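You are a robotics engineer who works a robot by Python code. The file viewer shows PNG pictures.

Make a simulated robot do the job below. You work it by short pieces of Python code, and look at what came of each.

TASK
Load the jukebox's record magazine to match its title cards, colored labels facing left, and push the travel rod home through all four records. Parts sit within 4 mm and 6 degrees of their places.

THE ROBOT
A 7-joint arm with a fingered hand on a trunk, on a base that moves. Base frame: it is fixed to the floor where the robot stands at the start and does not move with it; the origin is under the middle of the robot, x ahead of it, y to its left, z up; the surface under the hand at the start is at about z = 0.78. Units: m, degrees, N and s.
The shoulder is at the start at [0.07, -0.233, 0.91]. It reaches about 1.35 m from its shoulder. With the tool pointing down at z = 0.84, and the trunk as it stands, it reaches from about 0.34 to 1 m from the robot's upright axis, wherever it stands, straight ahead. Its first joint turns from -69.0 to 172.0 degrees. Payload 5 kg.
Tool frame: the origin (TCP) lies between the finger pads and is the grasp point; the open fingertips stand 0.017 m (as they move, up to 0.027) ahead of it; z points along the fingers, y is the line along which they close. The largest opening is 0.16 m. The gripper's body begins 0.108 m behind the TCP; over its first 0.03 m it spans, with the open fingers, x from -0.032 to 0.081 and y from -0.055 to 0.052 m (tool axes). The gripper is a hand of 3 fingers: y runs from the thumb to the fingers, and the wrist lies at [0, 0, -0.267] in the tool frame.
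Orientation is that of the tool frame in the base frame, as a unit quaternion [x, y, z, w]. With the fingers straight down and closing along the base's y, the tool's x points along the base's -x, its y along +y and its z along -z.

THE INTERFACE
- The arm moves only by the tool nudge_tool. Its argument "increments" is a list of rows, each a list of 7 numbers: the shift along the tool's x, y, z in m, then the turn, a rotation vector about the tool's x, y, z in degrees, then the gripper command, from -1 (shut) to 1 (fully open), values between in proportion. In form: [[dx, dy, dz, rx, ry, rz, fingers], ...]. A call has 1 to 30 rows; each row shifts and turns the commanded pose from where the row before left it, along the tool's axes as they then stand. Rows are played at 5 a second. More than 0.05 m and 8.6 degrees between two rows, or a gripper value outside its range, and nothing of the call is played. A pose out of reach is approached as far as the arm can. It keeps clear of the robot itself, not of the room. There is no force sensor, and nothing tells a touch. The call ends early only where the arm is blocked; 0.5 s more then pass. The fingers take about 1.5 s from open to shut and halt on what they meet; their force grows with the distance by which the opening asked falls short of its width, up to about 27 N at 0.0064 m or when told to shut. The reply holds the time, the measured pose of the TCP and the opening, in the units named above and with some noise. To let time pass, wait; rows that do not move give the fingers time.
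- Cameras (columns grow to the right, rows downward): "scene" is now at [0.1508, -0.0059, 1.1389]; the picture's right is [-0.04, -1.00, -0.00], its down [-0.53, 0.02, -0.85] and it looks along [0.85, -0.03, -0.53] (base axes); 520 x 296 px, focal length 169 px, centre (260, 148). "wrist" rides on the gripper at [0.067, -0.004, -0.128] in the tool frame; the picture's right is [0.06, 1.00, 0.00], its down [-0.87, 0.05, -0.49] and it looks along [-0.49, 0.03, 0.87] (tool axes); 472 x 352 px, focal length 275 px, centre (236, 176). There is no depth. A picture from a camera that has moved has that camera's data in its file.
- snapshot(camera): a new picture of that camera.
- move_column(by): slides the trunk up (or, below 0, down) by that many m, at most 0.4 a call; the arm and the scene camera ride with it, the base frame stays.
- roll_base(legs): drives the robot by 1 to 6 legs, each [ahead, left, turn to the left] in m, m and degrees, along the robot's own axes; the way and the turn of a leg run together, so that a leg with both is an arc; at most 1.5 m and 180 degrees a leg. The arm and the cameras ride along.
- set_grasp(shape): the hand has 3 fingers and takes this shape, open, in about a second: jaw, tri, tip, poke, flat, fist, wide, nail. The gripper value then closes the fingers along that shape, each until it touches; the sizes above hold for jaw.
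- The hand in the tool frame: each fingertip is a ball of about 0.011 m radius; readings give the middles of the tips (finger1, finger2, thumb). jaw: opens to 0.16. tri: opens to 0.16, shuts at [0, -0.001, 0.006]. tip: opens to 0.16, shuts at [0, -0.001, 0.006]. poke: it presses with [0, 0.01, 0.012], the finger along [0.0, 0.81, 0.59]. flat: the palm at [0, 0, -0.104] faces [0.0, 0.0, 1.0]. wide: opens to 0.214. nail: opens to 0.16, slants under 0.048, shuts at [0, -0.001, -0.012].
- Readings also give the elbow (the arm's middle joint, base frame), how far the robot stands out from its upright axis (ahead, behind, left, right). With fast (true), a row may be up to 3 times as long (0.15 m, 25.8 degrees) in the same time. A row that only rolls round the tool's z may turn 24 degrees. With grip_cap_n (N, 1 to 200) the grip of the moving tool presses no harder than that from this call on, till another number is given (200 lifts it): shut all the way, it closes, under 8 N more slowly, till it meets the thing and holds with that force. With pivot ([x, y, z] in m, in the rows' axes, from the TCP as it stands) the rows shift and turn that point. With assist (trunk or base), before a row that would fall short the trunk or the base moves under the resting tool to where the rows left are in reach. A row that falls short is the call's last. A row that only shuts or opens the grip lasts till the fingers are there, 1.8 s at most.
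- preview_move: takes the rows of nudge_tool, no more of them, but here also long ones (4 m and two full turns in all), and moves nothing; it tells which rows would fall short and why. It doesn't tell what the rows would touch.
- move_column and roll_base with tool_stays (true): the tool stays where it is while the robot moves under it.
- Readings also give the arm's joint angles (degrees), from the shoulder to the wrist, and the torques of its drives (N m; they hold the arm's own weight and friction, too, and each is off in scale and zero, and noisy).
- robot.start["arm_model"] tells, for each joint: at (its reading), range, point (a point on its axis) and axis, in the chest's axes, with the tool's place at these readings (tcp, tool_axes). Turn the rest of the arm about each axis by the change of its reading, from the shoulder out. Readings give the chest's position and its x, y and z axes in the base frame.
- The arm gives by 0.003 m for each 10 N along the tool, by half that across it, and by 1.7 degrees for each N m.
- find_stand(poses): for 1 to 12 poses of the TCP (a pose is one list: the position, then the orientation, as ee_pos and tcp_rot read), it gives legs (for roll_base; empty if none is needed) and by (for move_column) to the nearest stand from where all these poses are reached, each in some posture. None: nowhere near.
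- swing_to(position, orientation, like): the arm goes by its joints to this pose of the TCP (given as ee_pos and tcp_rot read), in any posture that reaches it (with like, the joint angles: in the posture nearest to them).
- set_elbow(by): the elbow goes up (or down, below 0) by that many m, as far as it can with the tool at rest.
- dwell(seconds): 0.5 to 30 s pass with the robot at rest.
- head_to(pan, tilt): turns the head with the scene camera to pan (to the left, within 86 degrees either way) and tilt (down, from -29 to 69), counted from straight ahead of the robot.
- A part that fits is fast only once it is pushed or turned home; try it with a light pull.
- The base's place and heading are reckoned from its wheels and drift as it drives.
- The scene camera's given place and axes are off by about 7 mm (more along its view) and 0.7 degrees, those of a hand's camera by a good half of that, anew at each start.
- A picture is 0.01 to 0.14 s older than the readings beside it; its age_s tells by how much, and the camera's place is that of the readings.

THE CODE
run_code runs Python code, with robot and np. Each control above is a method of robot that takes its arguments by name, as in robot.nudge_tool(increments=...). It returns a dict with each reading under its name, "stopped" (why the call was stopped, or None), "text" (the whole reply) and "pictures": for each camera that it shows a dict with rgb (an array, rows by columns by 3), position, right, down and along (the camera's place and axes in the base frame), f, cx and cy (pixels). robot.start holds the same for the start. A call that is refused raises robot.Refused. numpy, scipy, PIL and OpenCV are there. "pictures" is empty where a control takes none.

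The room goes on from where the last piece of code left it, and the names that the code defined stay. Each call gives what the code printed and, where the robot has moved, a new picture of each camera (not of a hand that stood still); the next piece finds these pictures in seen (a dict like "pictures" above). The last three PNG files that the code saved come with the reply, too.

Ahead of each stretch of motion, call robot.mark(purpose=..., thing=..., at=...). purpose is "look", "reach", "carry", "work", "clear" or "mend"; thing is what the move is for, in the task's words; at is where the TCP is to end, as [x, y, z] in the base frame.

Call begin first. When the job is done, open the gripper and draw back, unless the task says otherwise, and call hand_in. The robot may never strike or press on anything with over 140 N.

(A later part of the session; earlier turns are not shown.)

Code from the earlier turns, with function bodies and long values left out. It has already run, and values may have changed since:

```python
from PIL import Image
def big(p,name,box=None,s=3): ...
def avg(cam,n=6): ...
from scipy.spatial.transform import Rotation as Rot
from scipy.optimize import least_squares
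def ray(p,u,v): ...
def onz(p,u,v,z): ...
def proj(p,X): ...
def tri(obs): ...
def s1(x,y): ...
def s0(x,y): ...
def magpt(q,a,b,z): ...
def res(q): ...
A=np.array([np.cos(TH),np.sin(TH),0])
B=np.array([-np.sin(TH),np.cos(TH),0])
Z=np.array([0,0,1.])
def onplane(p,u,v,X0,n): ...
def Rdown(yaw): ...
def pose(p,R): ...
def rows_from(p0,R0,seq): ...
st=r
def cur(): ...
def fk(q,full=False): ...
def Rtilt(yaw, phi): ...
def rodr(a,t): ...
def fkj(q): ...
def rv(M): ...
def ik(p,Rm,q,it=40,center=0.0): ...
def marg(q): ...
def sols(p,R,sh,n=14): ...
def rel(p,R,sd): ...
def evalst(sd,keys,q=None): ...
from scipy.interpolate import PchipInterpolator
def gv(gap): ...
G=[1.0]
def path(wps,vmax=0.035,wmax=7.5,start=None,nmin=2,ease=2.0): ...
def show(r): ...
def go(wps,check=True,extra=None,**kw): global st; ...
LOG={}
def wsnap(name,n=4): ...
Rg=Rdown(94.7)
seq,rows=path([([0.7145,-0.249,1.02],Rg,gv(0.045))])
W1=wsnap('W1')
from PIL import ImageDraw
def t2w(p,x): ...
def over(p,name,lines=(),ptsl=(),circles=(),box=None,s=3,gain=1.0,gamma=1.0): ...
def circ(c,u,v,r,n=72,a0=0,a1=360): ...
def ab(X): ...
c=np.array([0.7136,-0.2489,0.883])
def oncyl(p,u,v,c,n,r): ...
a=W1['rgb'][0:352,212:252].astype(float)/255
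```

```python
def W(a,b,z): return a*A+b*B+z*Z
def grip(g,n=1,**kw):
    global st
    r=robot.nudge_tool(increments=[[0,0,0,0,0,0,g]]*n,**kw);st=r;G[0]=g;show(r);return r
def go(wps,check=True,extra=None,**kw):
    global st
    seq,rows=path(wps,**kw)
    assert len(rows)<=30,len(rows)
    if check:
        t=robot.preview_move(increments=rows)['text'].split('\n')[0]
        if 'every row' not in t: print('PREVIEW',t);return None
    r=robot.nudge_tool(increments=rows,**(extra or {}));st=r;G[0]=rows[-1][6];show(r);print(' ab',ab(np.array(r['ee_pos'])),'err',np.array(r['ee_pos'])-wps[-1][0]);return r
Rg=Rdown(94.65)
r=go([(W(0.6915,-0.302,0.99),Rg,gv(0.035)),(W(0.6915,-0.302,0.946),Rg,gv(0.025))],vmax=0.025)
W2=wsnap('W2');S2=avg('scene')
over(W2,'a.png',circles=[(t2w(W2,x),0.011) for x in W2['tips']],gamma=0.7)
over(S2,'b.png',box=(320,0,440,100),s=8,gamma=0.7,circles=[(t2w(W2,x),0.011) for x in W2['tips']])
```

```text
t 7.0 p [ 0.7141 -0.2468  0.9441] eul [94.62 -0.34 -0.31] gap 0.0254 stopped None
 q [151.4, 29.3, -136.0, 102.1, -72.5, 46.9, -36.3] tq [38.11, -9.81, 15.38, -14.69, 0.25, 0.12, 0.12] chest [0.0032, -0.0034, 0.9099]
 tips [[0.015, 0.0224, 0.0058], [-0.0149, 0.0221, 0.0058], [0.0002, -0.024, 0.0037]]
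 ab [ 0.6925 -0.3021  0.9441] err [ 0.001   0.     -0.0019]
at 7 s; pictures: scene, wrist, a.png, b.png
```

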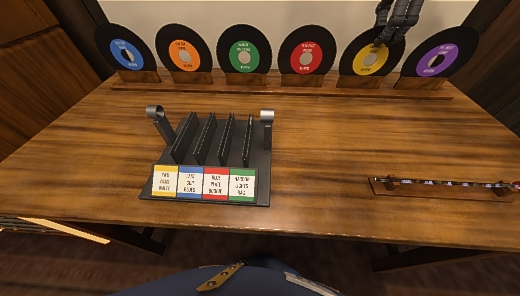

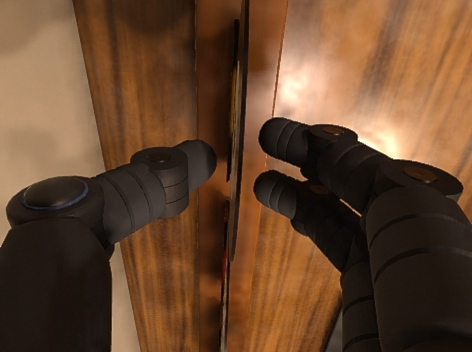

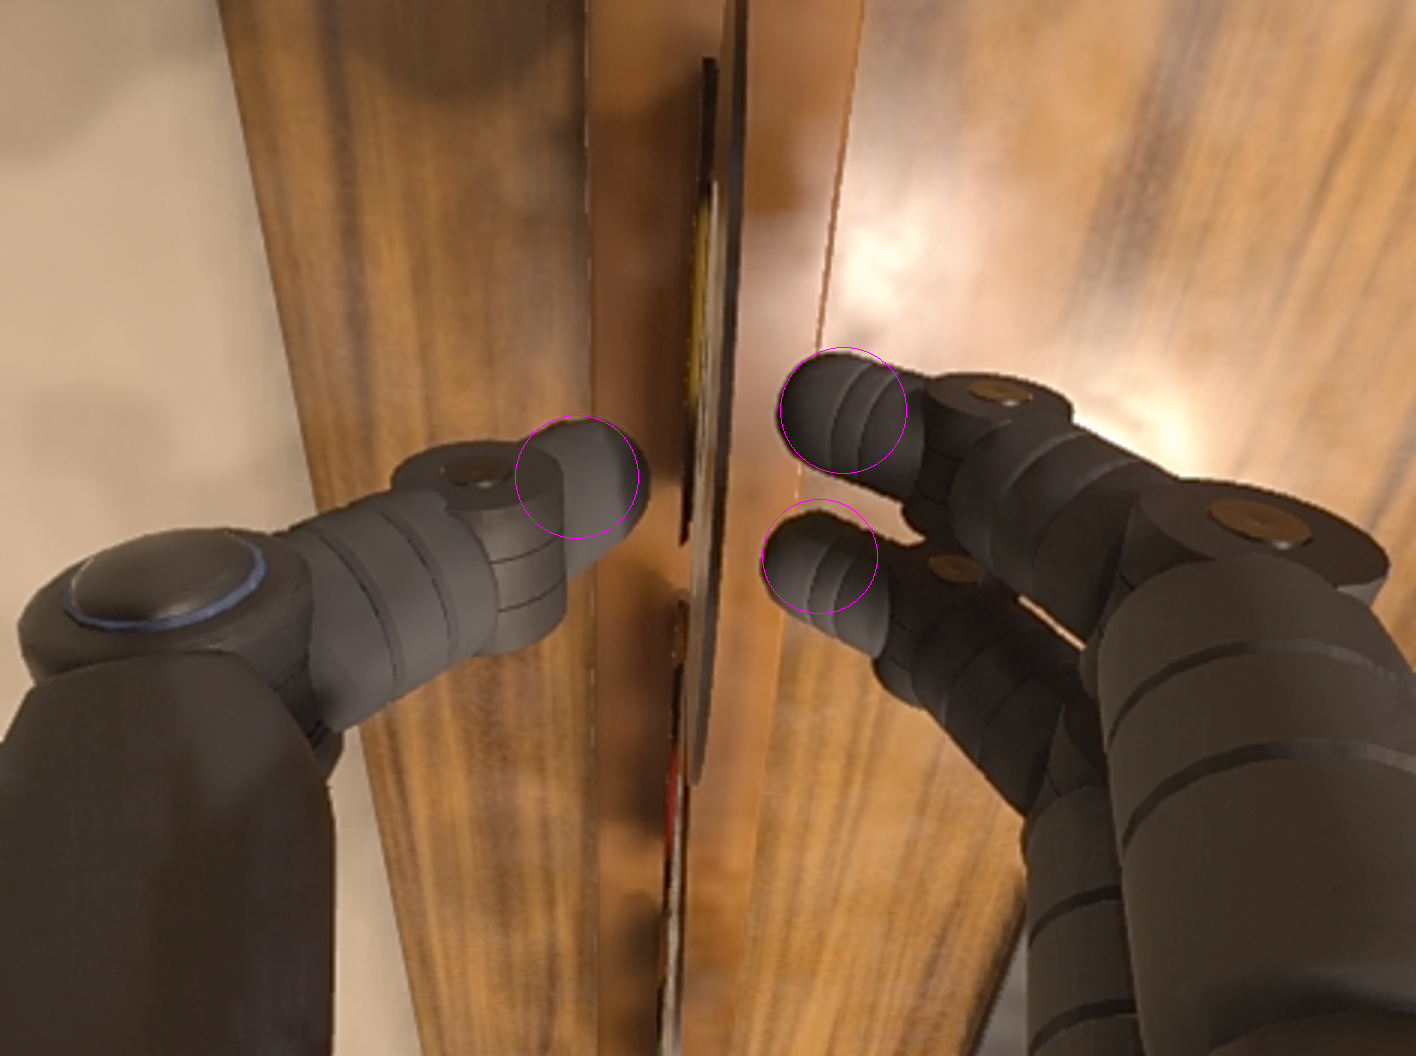

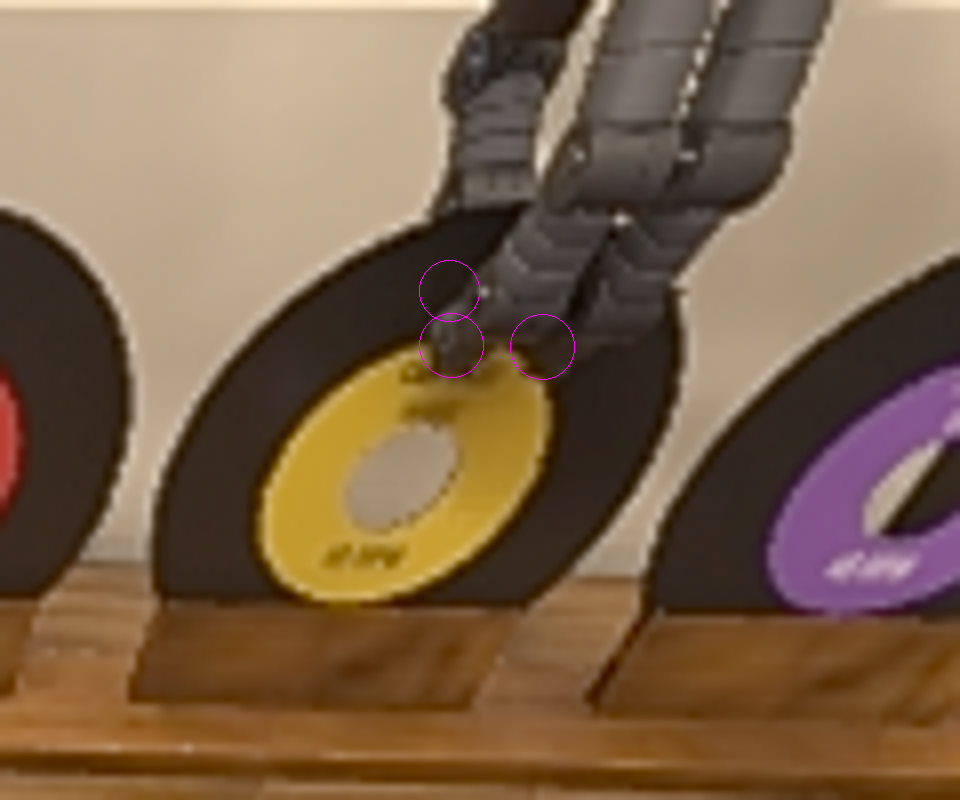

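```python
r=grip(-1,grip_cap_n=15)
W3=wsnap('W3')
over(W3,'a.png',circles=[(t2w(W3,x),0.011) for x in W3['tips']],gamma=0.7)
```

```text
t 8.6 p [ 0.7142 -0.2471  0.9439] eul [94.62 -0.42 -0.39] gap 0.0005 stopped None
 q [151.4, 29.3, -136.0, 102.0, -72.5, 46.9, -36.3] tq [39.46, -9.15, 15.11, -14.01, 0.27, -0.09, 0.2] chest [0.0033, -0.0035, 0.9099]
 tips [[0.0153, 0.01, 0.0045], [-0.0157, 0.0101, 0.0054], [-0.0002, -0.0092, 0.0031]]
at 9 s; pictures: scene, wrist, a.png
```

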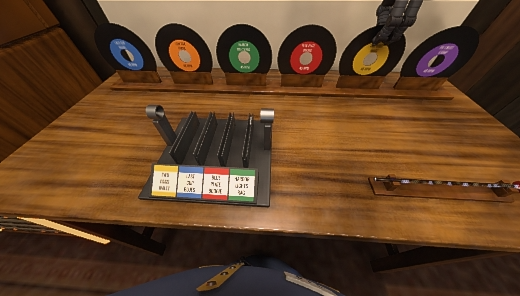

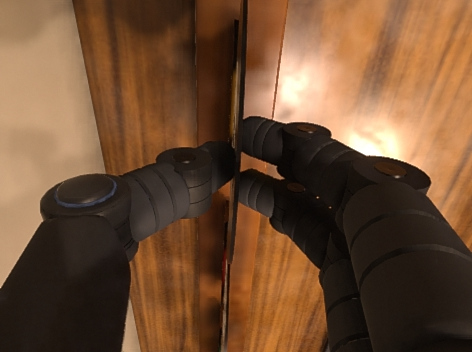

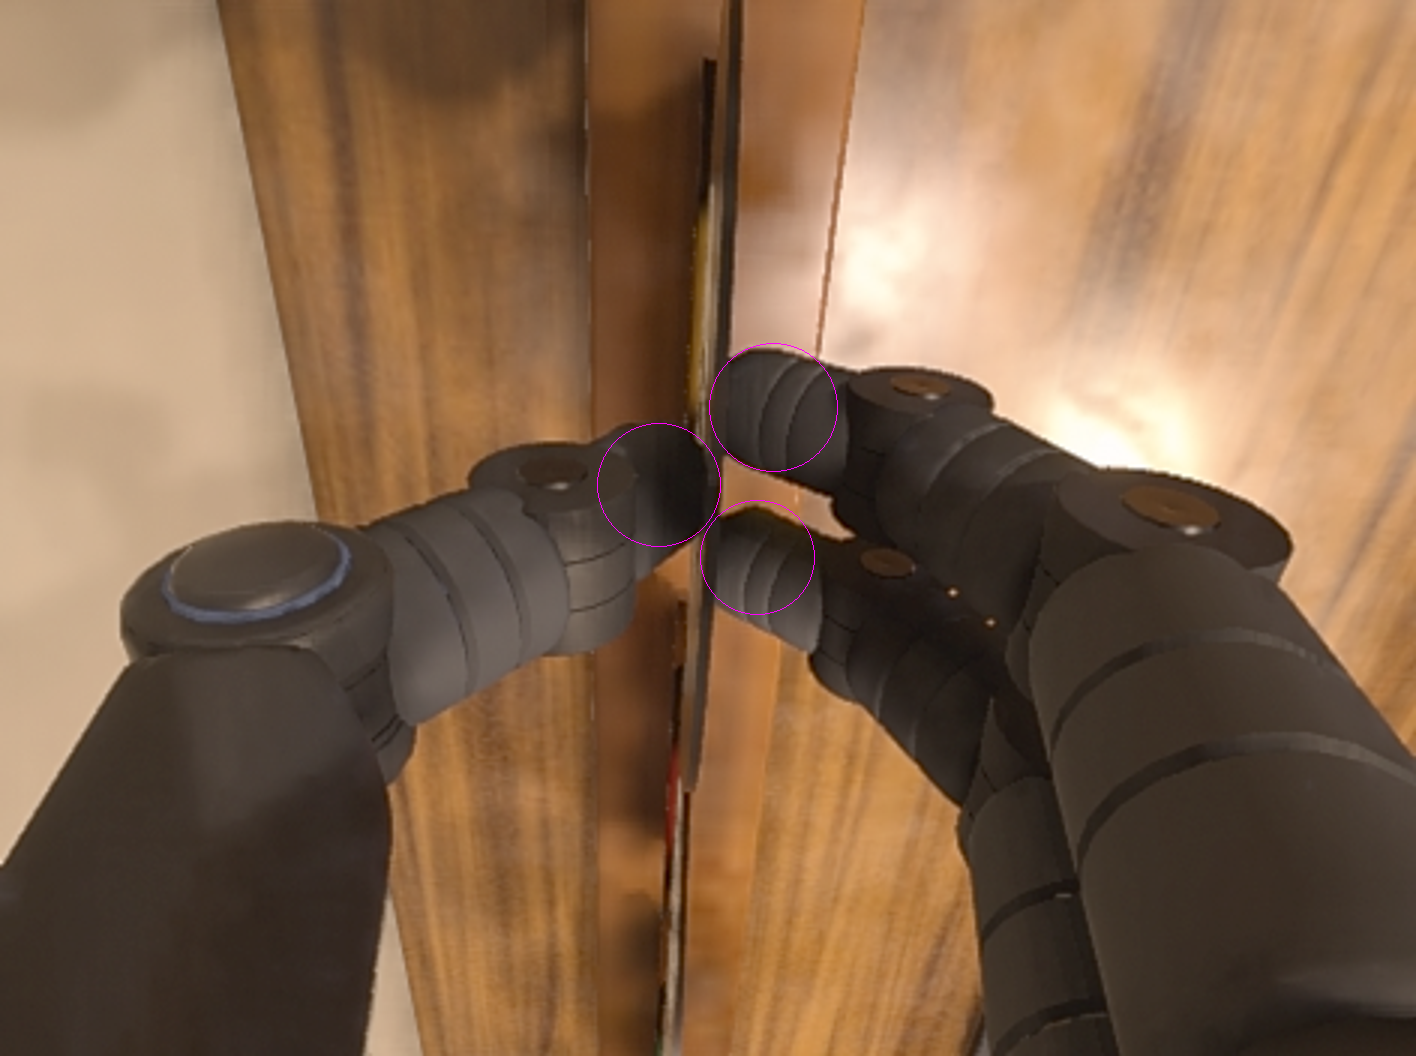

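```python
robot.mark(purpose="carry",thing="yellow record to slot 1 (Two Eggs Waltz)",at=[0.3945,0.227,0.945])
p,R=cur()
r=go([(p+[0,0,0.07],Rg,-1)],vmax=0.02)
W4=wsnap('W4');S4=avg('scene')
over(W4,'a.png',gamma=0.7)
over(S4,'b.png',box=(320,0,440,100),s=8,gamma=0.7)
```

```text
t 10.2 p [ 0.7142 -0.2477  1.0164] eul [94.78  0.25  0.07] gap 0.0002 stopped None
 q [154.6, 25.9, -137.3, 95.5, -77.9, 53.4, -44.3] tq [37.24, -9.09, 13.95, -14.93, 0.11, 0.03, 0.21] chest [0.0032, -0.0033, 0.9099]
 tips [[0.0158, 0.0106, 0.0052], [-0.0147, 0.0091, 0.006], [-0.0002, -0.0092, 0.0031]]
 ab [ 0.6926 -0.303   1.0164] err [ 0.     -0.0006  0.0025]
at 10 s; pictures: scene, wrist, a.png, b.png
```

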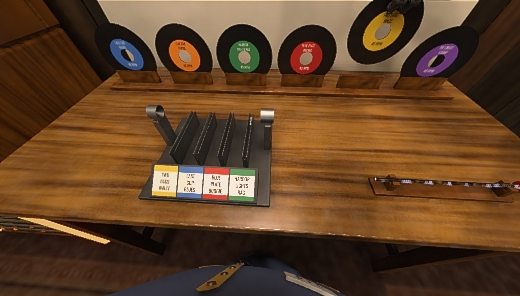

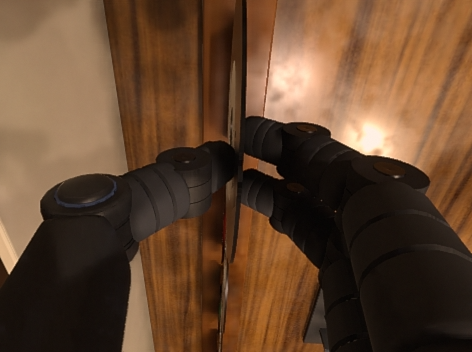

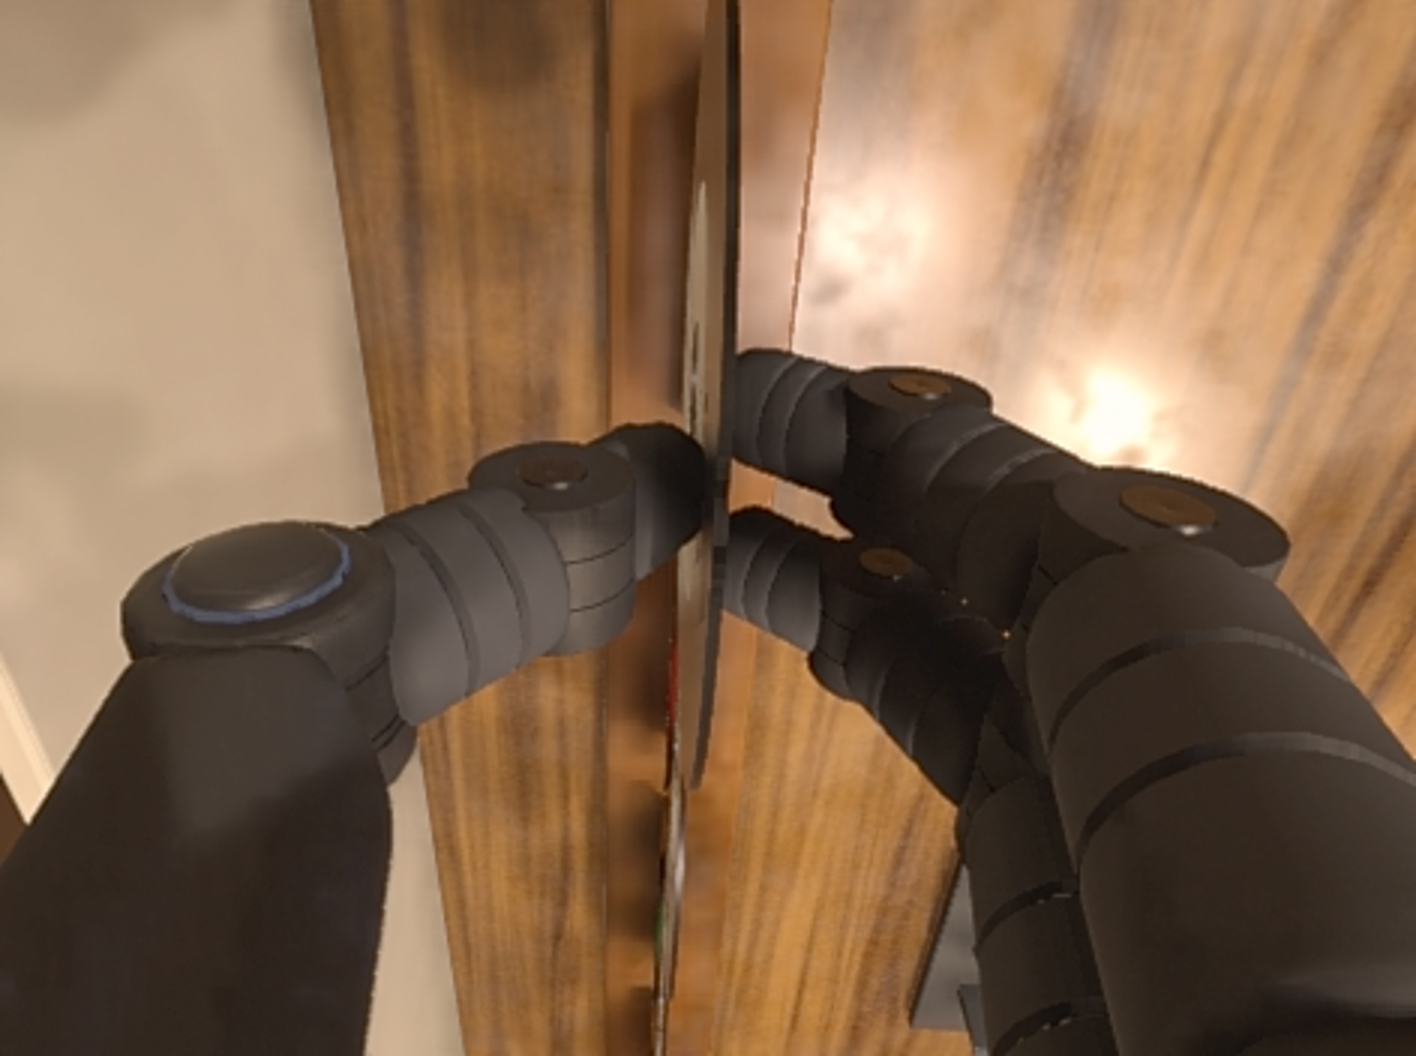

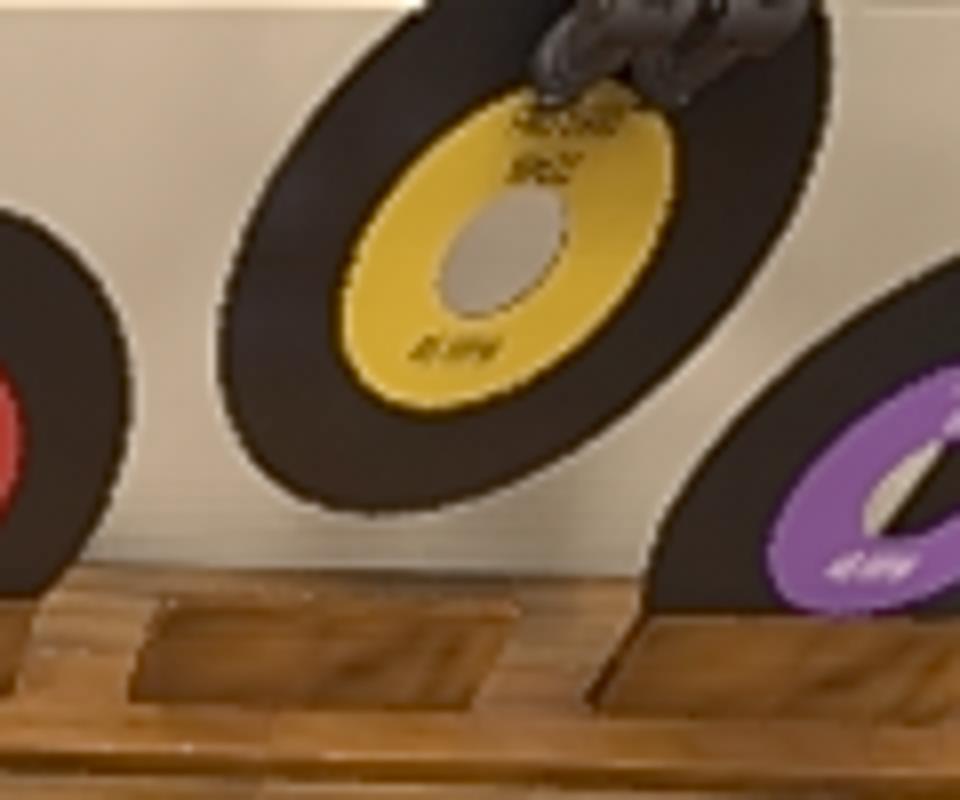

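```python
def stretch(p,name,box=(212,0,262,290),sx=24,sy=4,gamma=0.6,lines=(),gain=1.0):
    a=np.clip(p['rgb'].astype(float)/255*gain,0,1)**gamma
    im=Image.fromarray((a*255).astype(np.uint8)).crop(box);im=im.resize((im.width*sx,im.height*sy),Image.BICUBIC);d=ImageDraw.Draw(im)
    cols=[(0,255,0),(0,255,255),(255,0,255),(255,255,0)]
    for i,L in enumerate(lines):
        col=cols[i%4]
        if isinstance(L,tuple): L,col=L
        for u,v in (proj(p,np.array(L))-box[:2])*[sx,sy]: d.ellipse([u-1,v-1,u+1,v+1],fill=col)
    im.save(name)
RR=0.0875;TT=0.002
def rec_tool(k):
    cx,y0,cz,tx,tz=k  # centre x, y at the tips' level, centre z, tilt (deg, bottom to +y), yaw (deg)
    e2=np.array([0,np.sin(np.radians(tx)),np.cos(np.radians(tx))]);e1=np.array([np.cos(np.radians(tz)),np.sin(np.radians(tz)),0]);e1-=e2*(e1@e2);e1/=np.linalg.norm(e1)
    n=np.cross(e2,e1);c=np.array([cx,y0,0.005])+e2*(cz-0.005)
    return c,e1,e2,n
def rec_lines(p,k,n_=120):
    c,e1,e2,n=rec_tool(k)
    return [t2w(p,circ(c-n*TT/2,e1,e2,RR,n_)),t2w(p,circ(c+n*TT/2,e1,e2,RR,n_)),t2w(p,circ(c-n*TT/2,e1,e2,0.045,60))]
stretch(W4,'a.png')
stretch(W4,'b.png',lines=rec_lines(W4,[0.002,0.0003,0.061,-3.5,0]))
```

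```text
at 10 s; pictures: a.png, b.png
```

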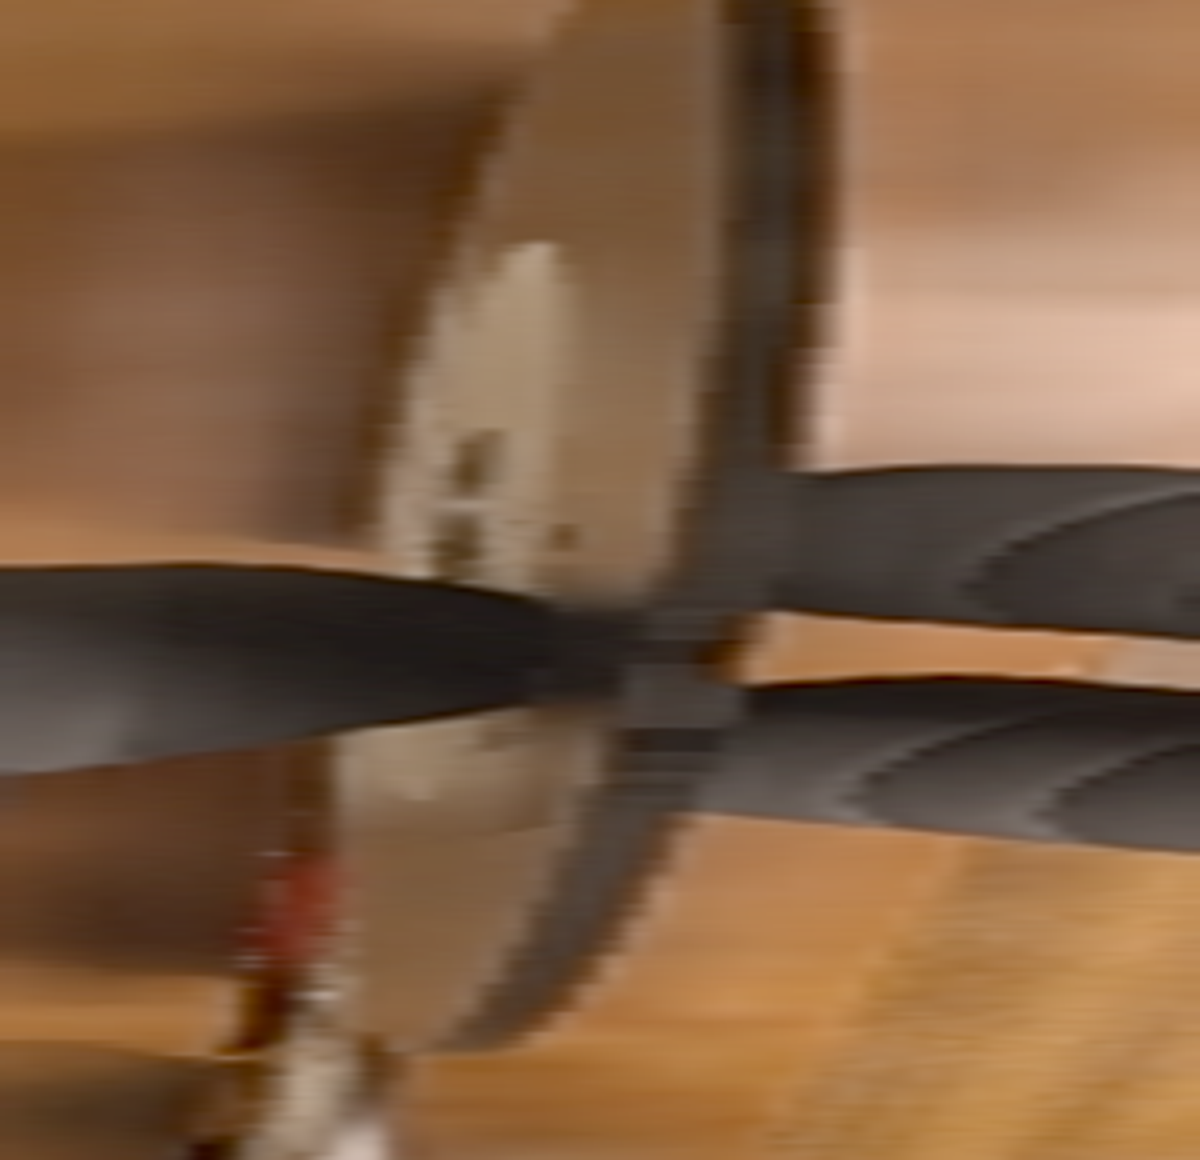

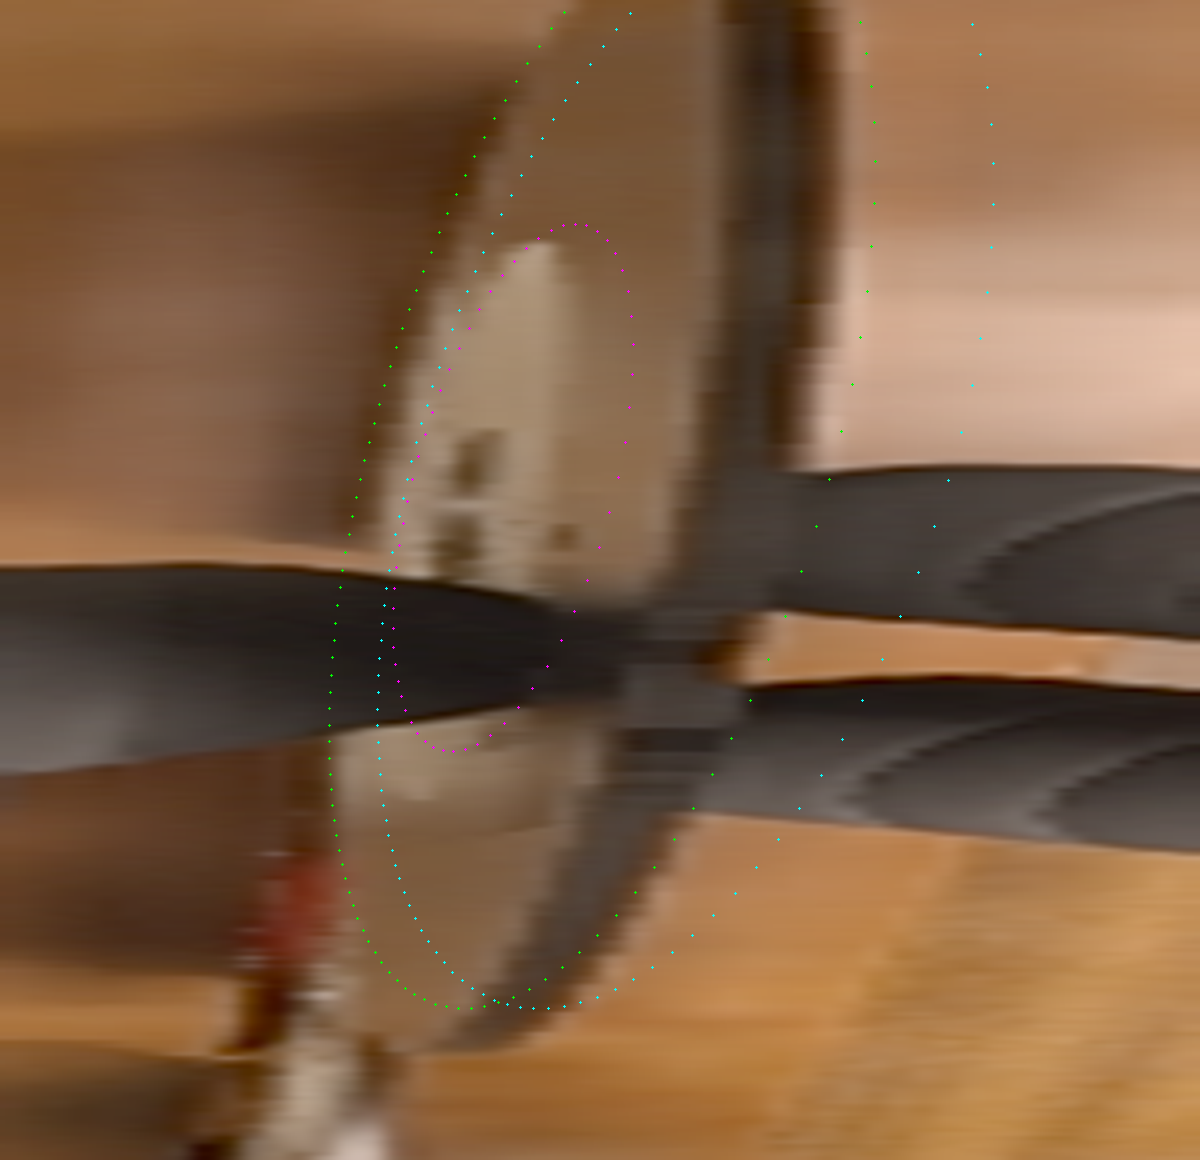

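```python
def u_at(p,L,v,side):
    uv=proj(p,L);us=[]
    for i in range(len(uv)-1):
        if (uv[i,1]-v)*(uv[i+1,1]-v)<=0 and uv[i,1]!=uv[i+1,1]:
            t=(v-uv[i,1])/(uv[i+1,1]-uv[i,1]);X=L[i]+t*(L[i+1]-L[i])
            us.append((np.linalg.norm(X-p['position']),uv[i,0]+t*(uv[i+1,0]-uv[i,0])))
    if not us: return uv[np.argmin(abs(uv[:,1]-v)),0]
    us.sort();return us[0][1] if side=='top' else us[-1][1]
def fitrec(p,topb,topf,botb,vt,cz0=0.061,box0=212,sx=24,sy=4,botf=()):
    def res(k):
        L=rec_lines(p,k,240);o=[]
        for pk,l,side in((topb,0,'top'),(topf,1,'top'),(botb,0,'bot'),(botf,1,'bot')):
            for x,y in pk: o.append(u_at(p,L[l],y/sy,side)-(box0+x/sx))
        o.append(0.3*(proj(p,L[0])[:,1].max()-vt/sy));o.append((k[2]-cz0)/0.002)
        return np.array(o)
    s=least_squares(res,[0,0,cz0,-2,0],x_scale=[.001,.001,.001,1,1],diff_step=None);print('rec',s.x,s.fun.round(1));return s.x
K=fitrec(W4,[(722,50),(720,200),(703,400),(672,560),(605,750),(555,870),(480,1000)],[(835,50),(838,200),(815,400),(745,660),(675,850),(590,980)],[(575,5),(505,120),(460,240),(405,380),(375,520),(335,750),(342,880)],1052)
stretch(W4,'b.png',lines=rec_lines(W4,K))
over(S4,'c.png',box=(320,0,440,100),s=8,gamma=0.7,lines=rec_lines(W4,K))
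```

```text
rec [-0.0055 -0.0012  0.0603 -2.5007 -0.3558] [-0.2  0.2 -0.  -0.2  0.1  0.1 -0.1 -0.5  0.   0.2  0.3 -0.1 -0.1  0.2  0.1 -0.2  0.2 -0.   0.1 -0.3 -0.5 -0.4]
at 10 s; pictures: b.png, c.png
```

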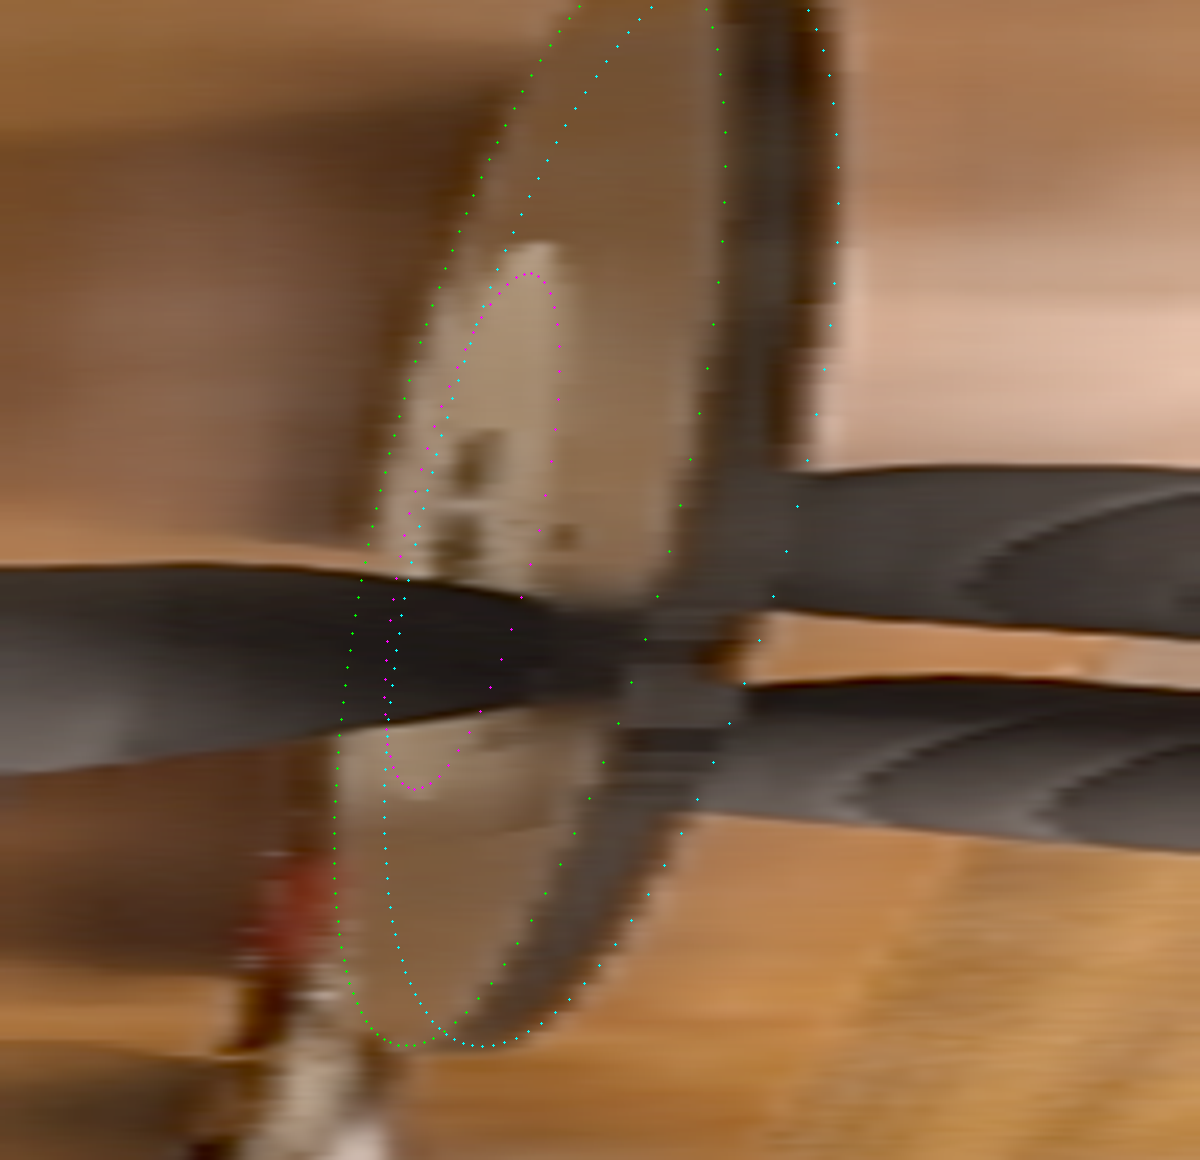

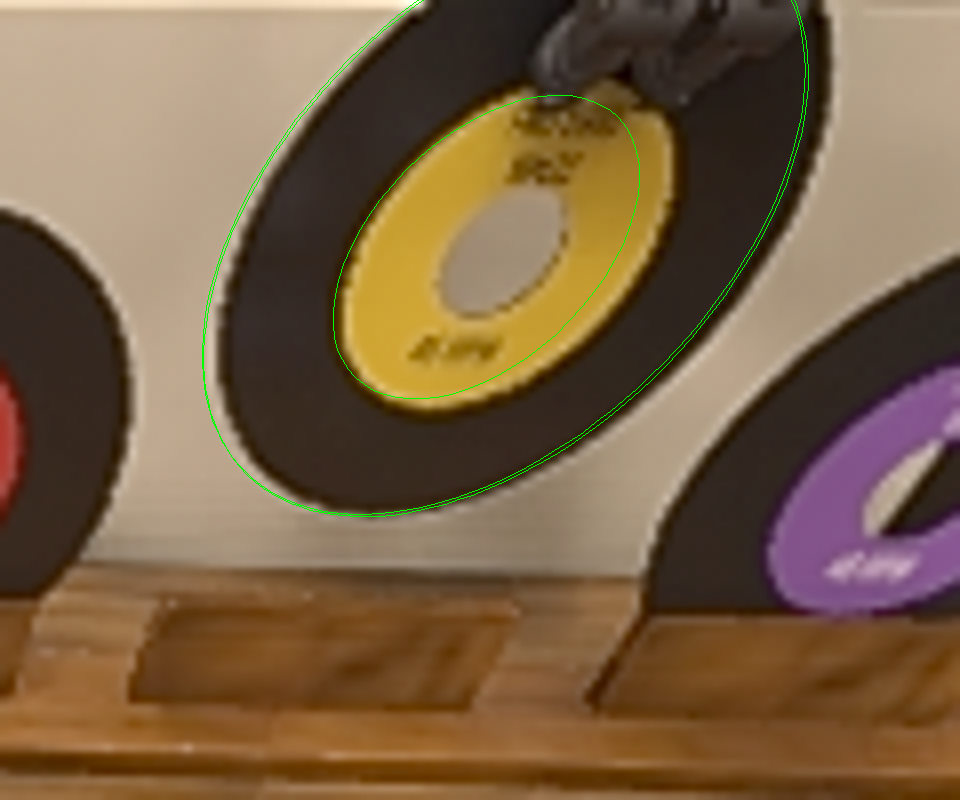

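```python
from scipy.spatial import cKDTree
MAG=dict(c=np.array([0.400,0.1513,0]),yaw=4.4,pitch=0.05,zt=0.832,zr=0.883)
def mag(a,b,z):
    t=np.radians(MAG['yaw']);return np.array([MAG['c'][0]+a*np.cos(t)-b*np.sin(t),MAG['c'][1]+a*np.sin(t)+b*np.cos(t),z])
def tomag(X):
    t=np.radians(MAG['yaw']);d=np.array(X)-MAG['c'];return np.array([d[0]*np.cos(t)+d[1]*np.sin(t),-d[0]*np.sin(t)+d[1]*np.cos(t),X[2]])
def slotb(i): return (2.5-i)*MAG['pitch']
def tool_for(k,C,yaw):
    c,e1,e2,n=rec_tool(k);Rrec=Rot.from_matrix(np.c_[e1,n,e2]);R=Rdown(yaw)*Rrec.inv()
    return np.array(C)-R.apply(c),R
def disc(c,u,v,r=RR): return np.vstack([circ(c,u,v,x,60) for x in (r,r*.75,r*.5,r*.25)])
RACK={n:W(0.692-0.002*(i-1)*0.2,-0.302+0.194*(i-1),0.883) for i,n in enumerate(['purple','yellow','red','green','orange','blue'])}
inrack=set(RACK)-{'yellow'};inmag={}
def obstacles():
    O={n:disc(RACK[n],B,Z) for n in inrack}
    ma=mag(1,0,0)-mag(0,0,0);mb=mag(0,1,0)-mag(0,0,0)
    for i in inmag: O['slot%d'%i]=disc(mag(0,slotb(i),0.883),ma,Z)
    O['rings']=np.vstack([circ(mag(0,s*b,0.883),ma,Z,0.016,16) for s in(1,-1) for b in(0.105,0.118,0.132)])
    O['walls']=np.array([mag(a,slotb(i),0.832) for i in(1,2,3,4) for a in np.linspace(-.072,.072,20)])
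    O['stands']=np.array([RACK[n]+B*b-Z*0.051 for n in RACK for b in np.linspace(-.07,.07,15)])
    return O
def hand_pts(gap):
    h=gap/2;P=[]
    for y,z in[(0.011+h,0.005),(0.026+h,-0.022),(0.045+h*.7,-0.055),(0.045,-0.108)]:
        P+=[[0.015,y,z],[-0.015,y,z],[0,-y,z]]
    return np.array(P)
def clear(wps,k=None,**kw):
    seq,rows=path(wps,**kw);O={n:cKDTree(x) for n,x in obstacles().items()};out={}
    for j,(p,R,g) in enumerate(seq):
        sets={'hand':(p+R.apply(hand_pts((g+1)*0.08)),0.012)}
        if k is not None:
            c,e1,e2,n=rec_tool(k);sets['rec']=(p+R.apply(disc(c,e1,e2)),0)
        for sn,(X,rad) in sets.items():
            for n,T in O.items():
                d=T.query(X)[0].min()-rad
                if d<out.get((sn,n),(0.04,))[0]: out[(sn,n)]=(round(d,3),j)
    print('rows',len(rows),out)
def RW(k,C,yaw): return (*tool_for(k,C,yaw),-1)
wps=[RW(K,[0.62,-0.19,0.995],80),RW(K,[0.47,0.09,1.015],28),RW(K,mag(0.01,slotb(1)-0.008,0.985),6),RW(K,mag(0,slotb(1),0.945),MAG['yaw'])]
clear(wps,K)
print(robot.preview_move(increments=path(wps)[1])['text'])
```

```text
rows 21 {('rec', 'red'): (np.float64(0.026), 0), ('rec', 'rings'): (np.float64(0.03), 20), ('rec', 'walls'): (np.float64(0.026), 20)}
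every row is in reach
fingertips at the last pose, as now bent (base frame): [[0.372, 0.236, 0.999], [0.401, 0.238, 0.999], [0.388, 0.217, 1.0]]
at 10 s; pictures: scene, wrist
```

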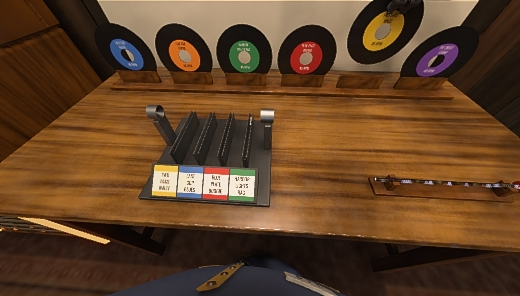

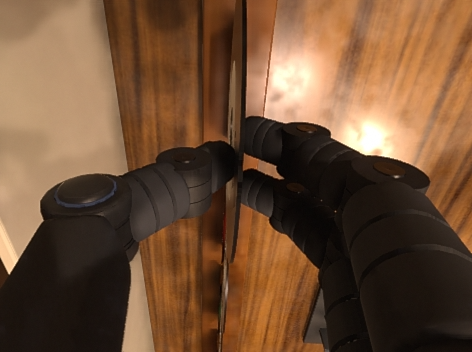

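```python
r=go(wps)
W5=wsnap('W5');S5=avg('scene')
def maglines():
    L=[]
    for i in(1,2,3,4):
        for s in(1,-1): L.append([mag(-0.071,slotb(i)+s*0.0045,MAG['zt']),mag(0.071,slotb(i)+s*0.0045,MAG['zt'])])
    ma=mag(1,0,0)-mag(0,0,0)
    for b in(0.106,0.132,-0.106,-0.132): L.append(circ(mag(0,b,MAG['zr']),ma,Z,0.016,30))
    return L
over(W5,'a.png',gamma=0.7,lines=maglines())
over(S5,'b.png',box=(100,20,300,212),s=6,gamma=0.7,lines=rec_lines(W5,K))
```

```text
t 14.8 p [0.3862 0.2258 1.0048] eul [4.24 0.1  2.63] gap 0.0002 stopped None
 q [145.6, 4.7, -86.0, 110.3, -67.9, 52.7, 115.8] tq [28.44, 9.07, 13.92, -15.83, 0.5, -0.03, 0.09] chest [0.0023, -0.0004, 0.9108]
 tips [[0.0158, 0.0106, 0.0052], [-0.0147, 0.0091, 0.006], [-0.0002, -0.0092, 0.0031]]
 ab [0.4027 0.1948 1.0048] err [-0.0025 -0.0009 -0.0005]
at 15 s; pictures: scene, wrist, a.png, b.png
```

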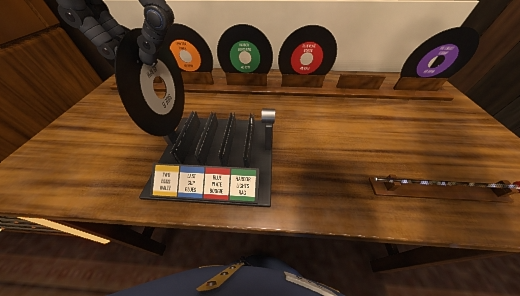

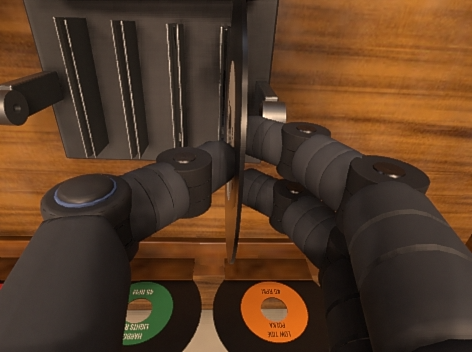

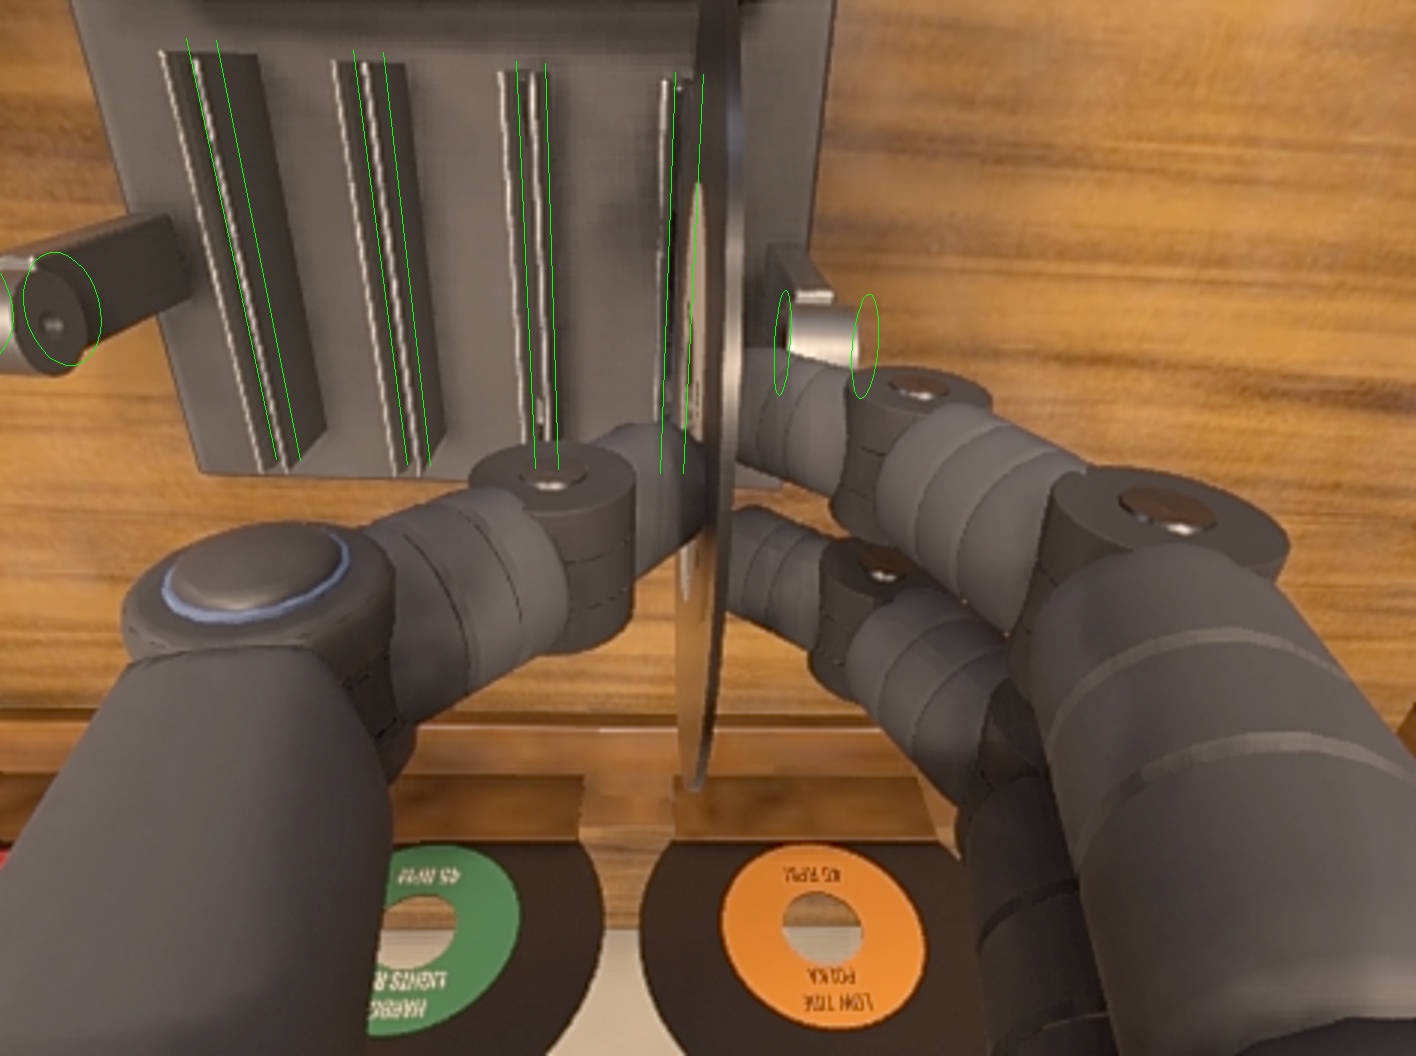

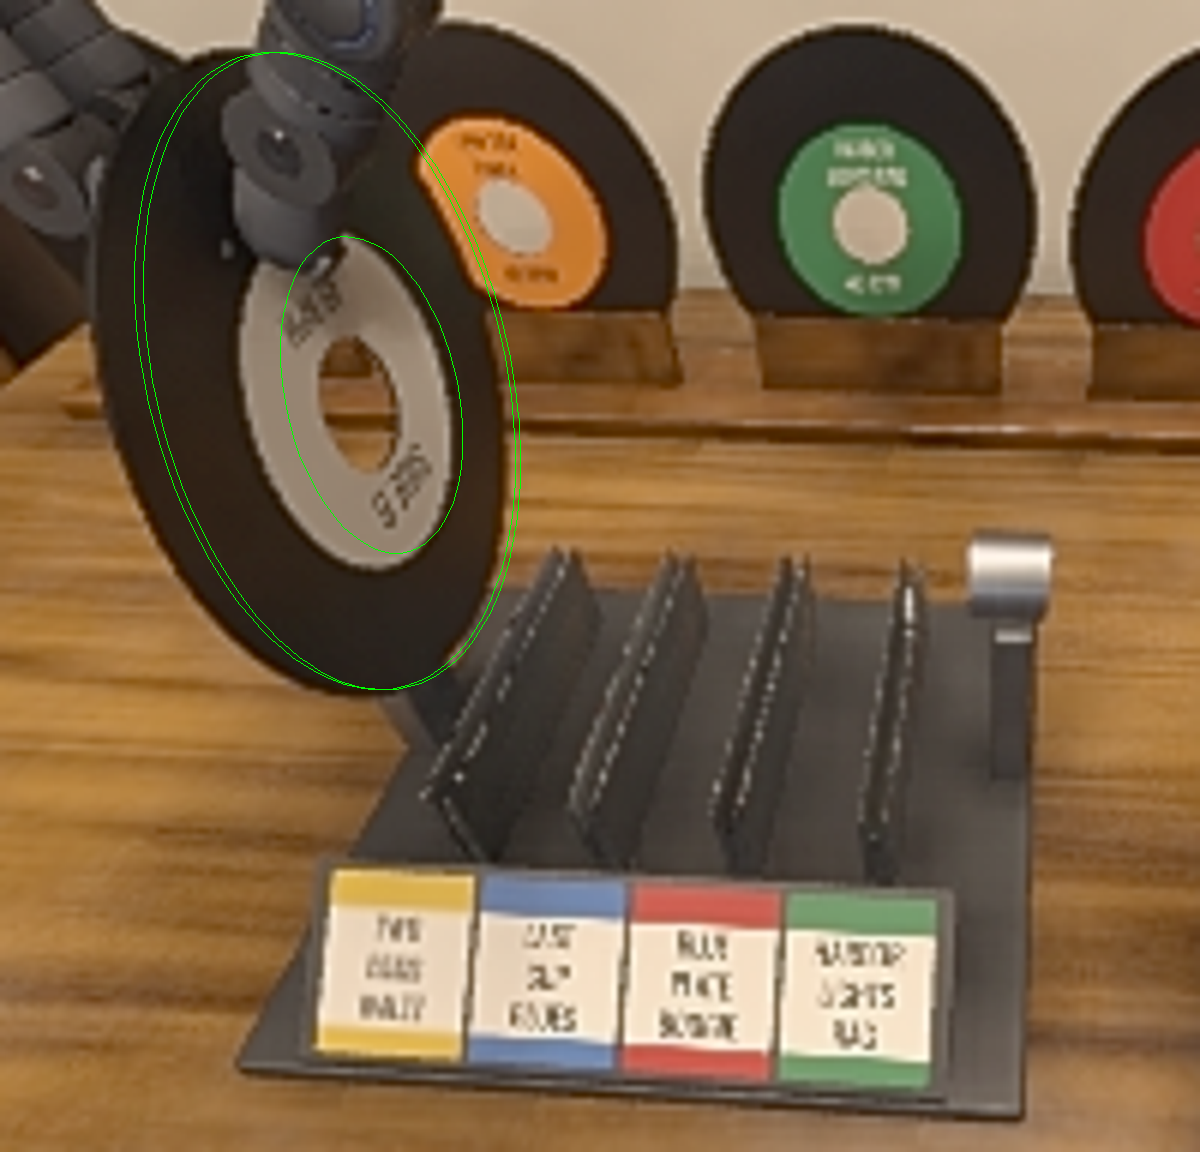

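```python
over(W5,'a.png',box=(0,0,150,170),s=8,gamma=0.7)
over(W5,'b.png',box=(150,0,300,170),s=8,gamma=0.7)
stretch(W5,'c.png',lines=rec_lines(W5,K))
```

```text
at 15 s; pictures: a.png, b.png, c.png
```

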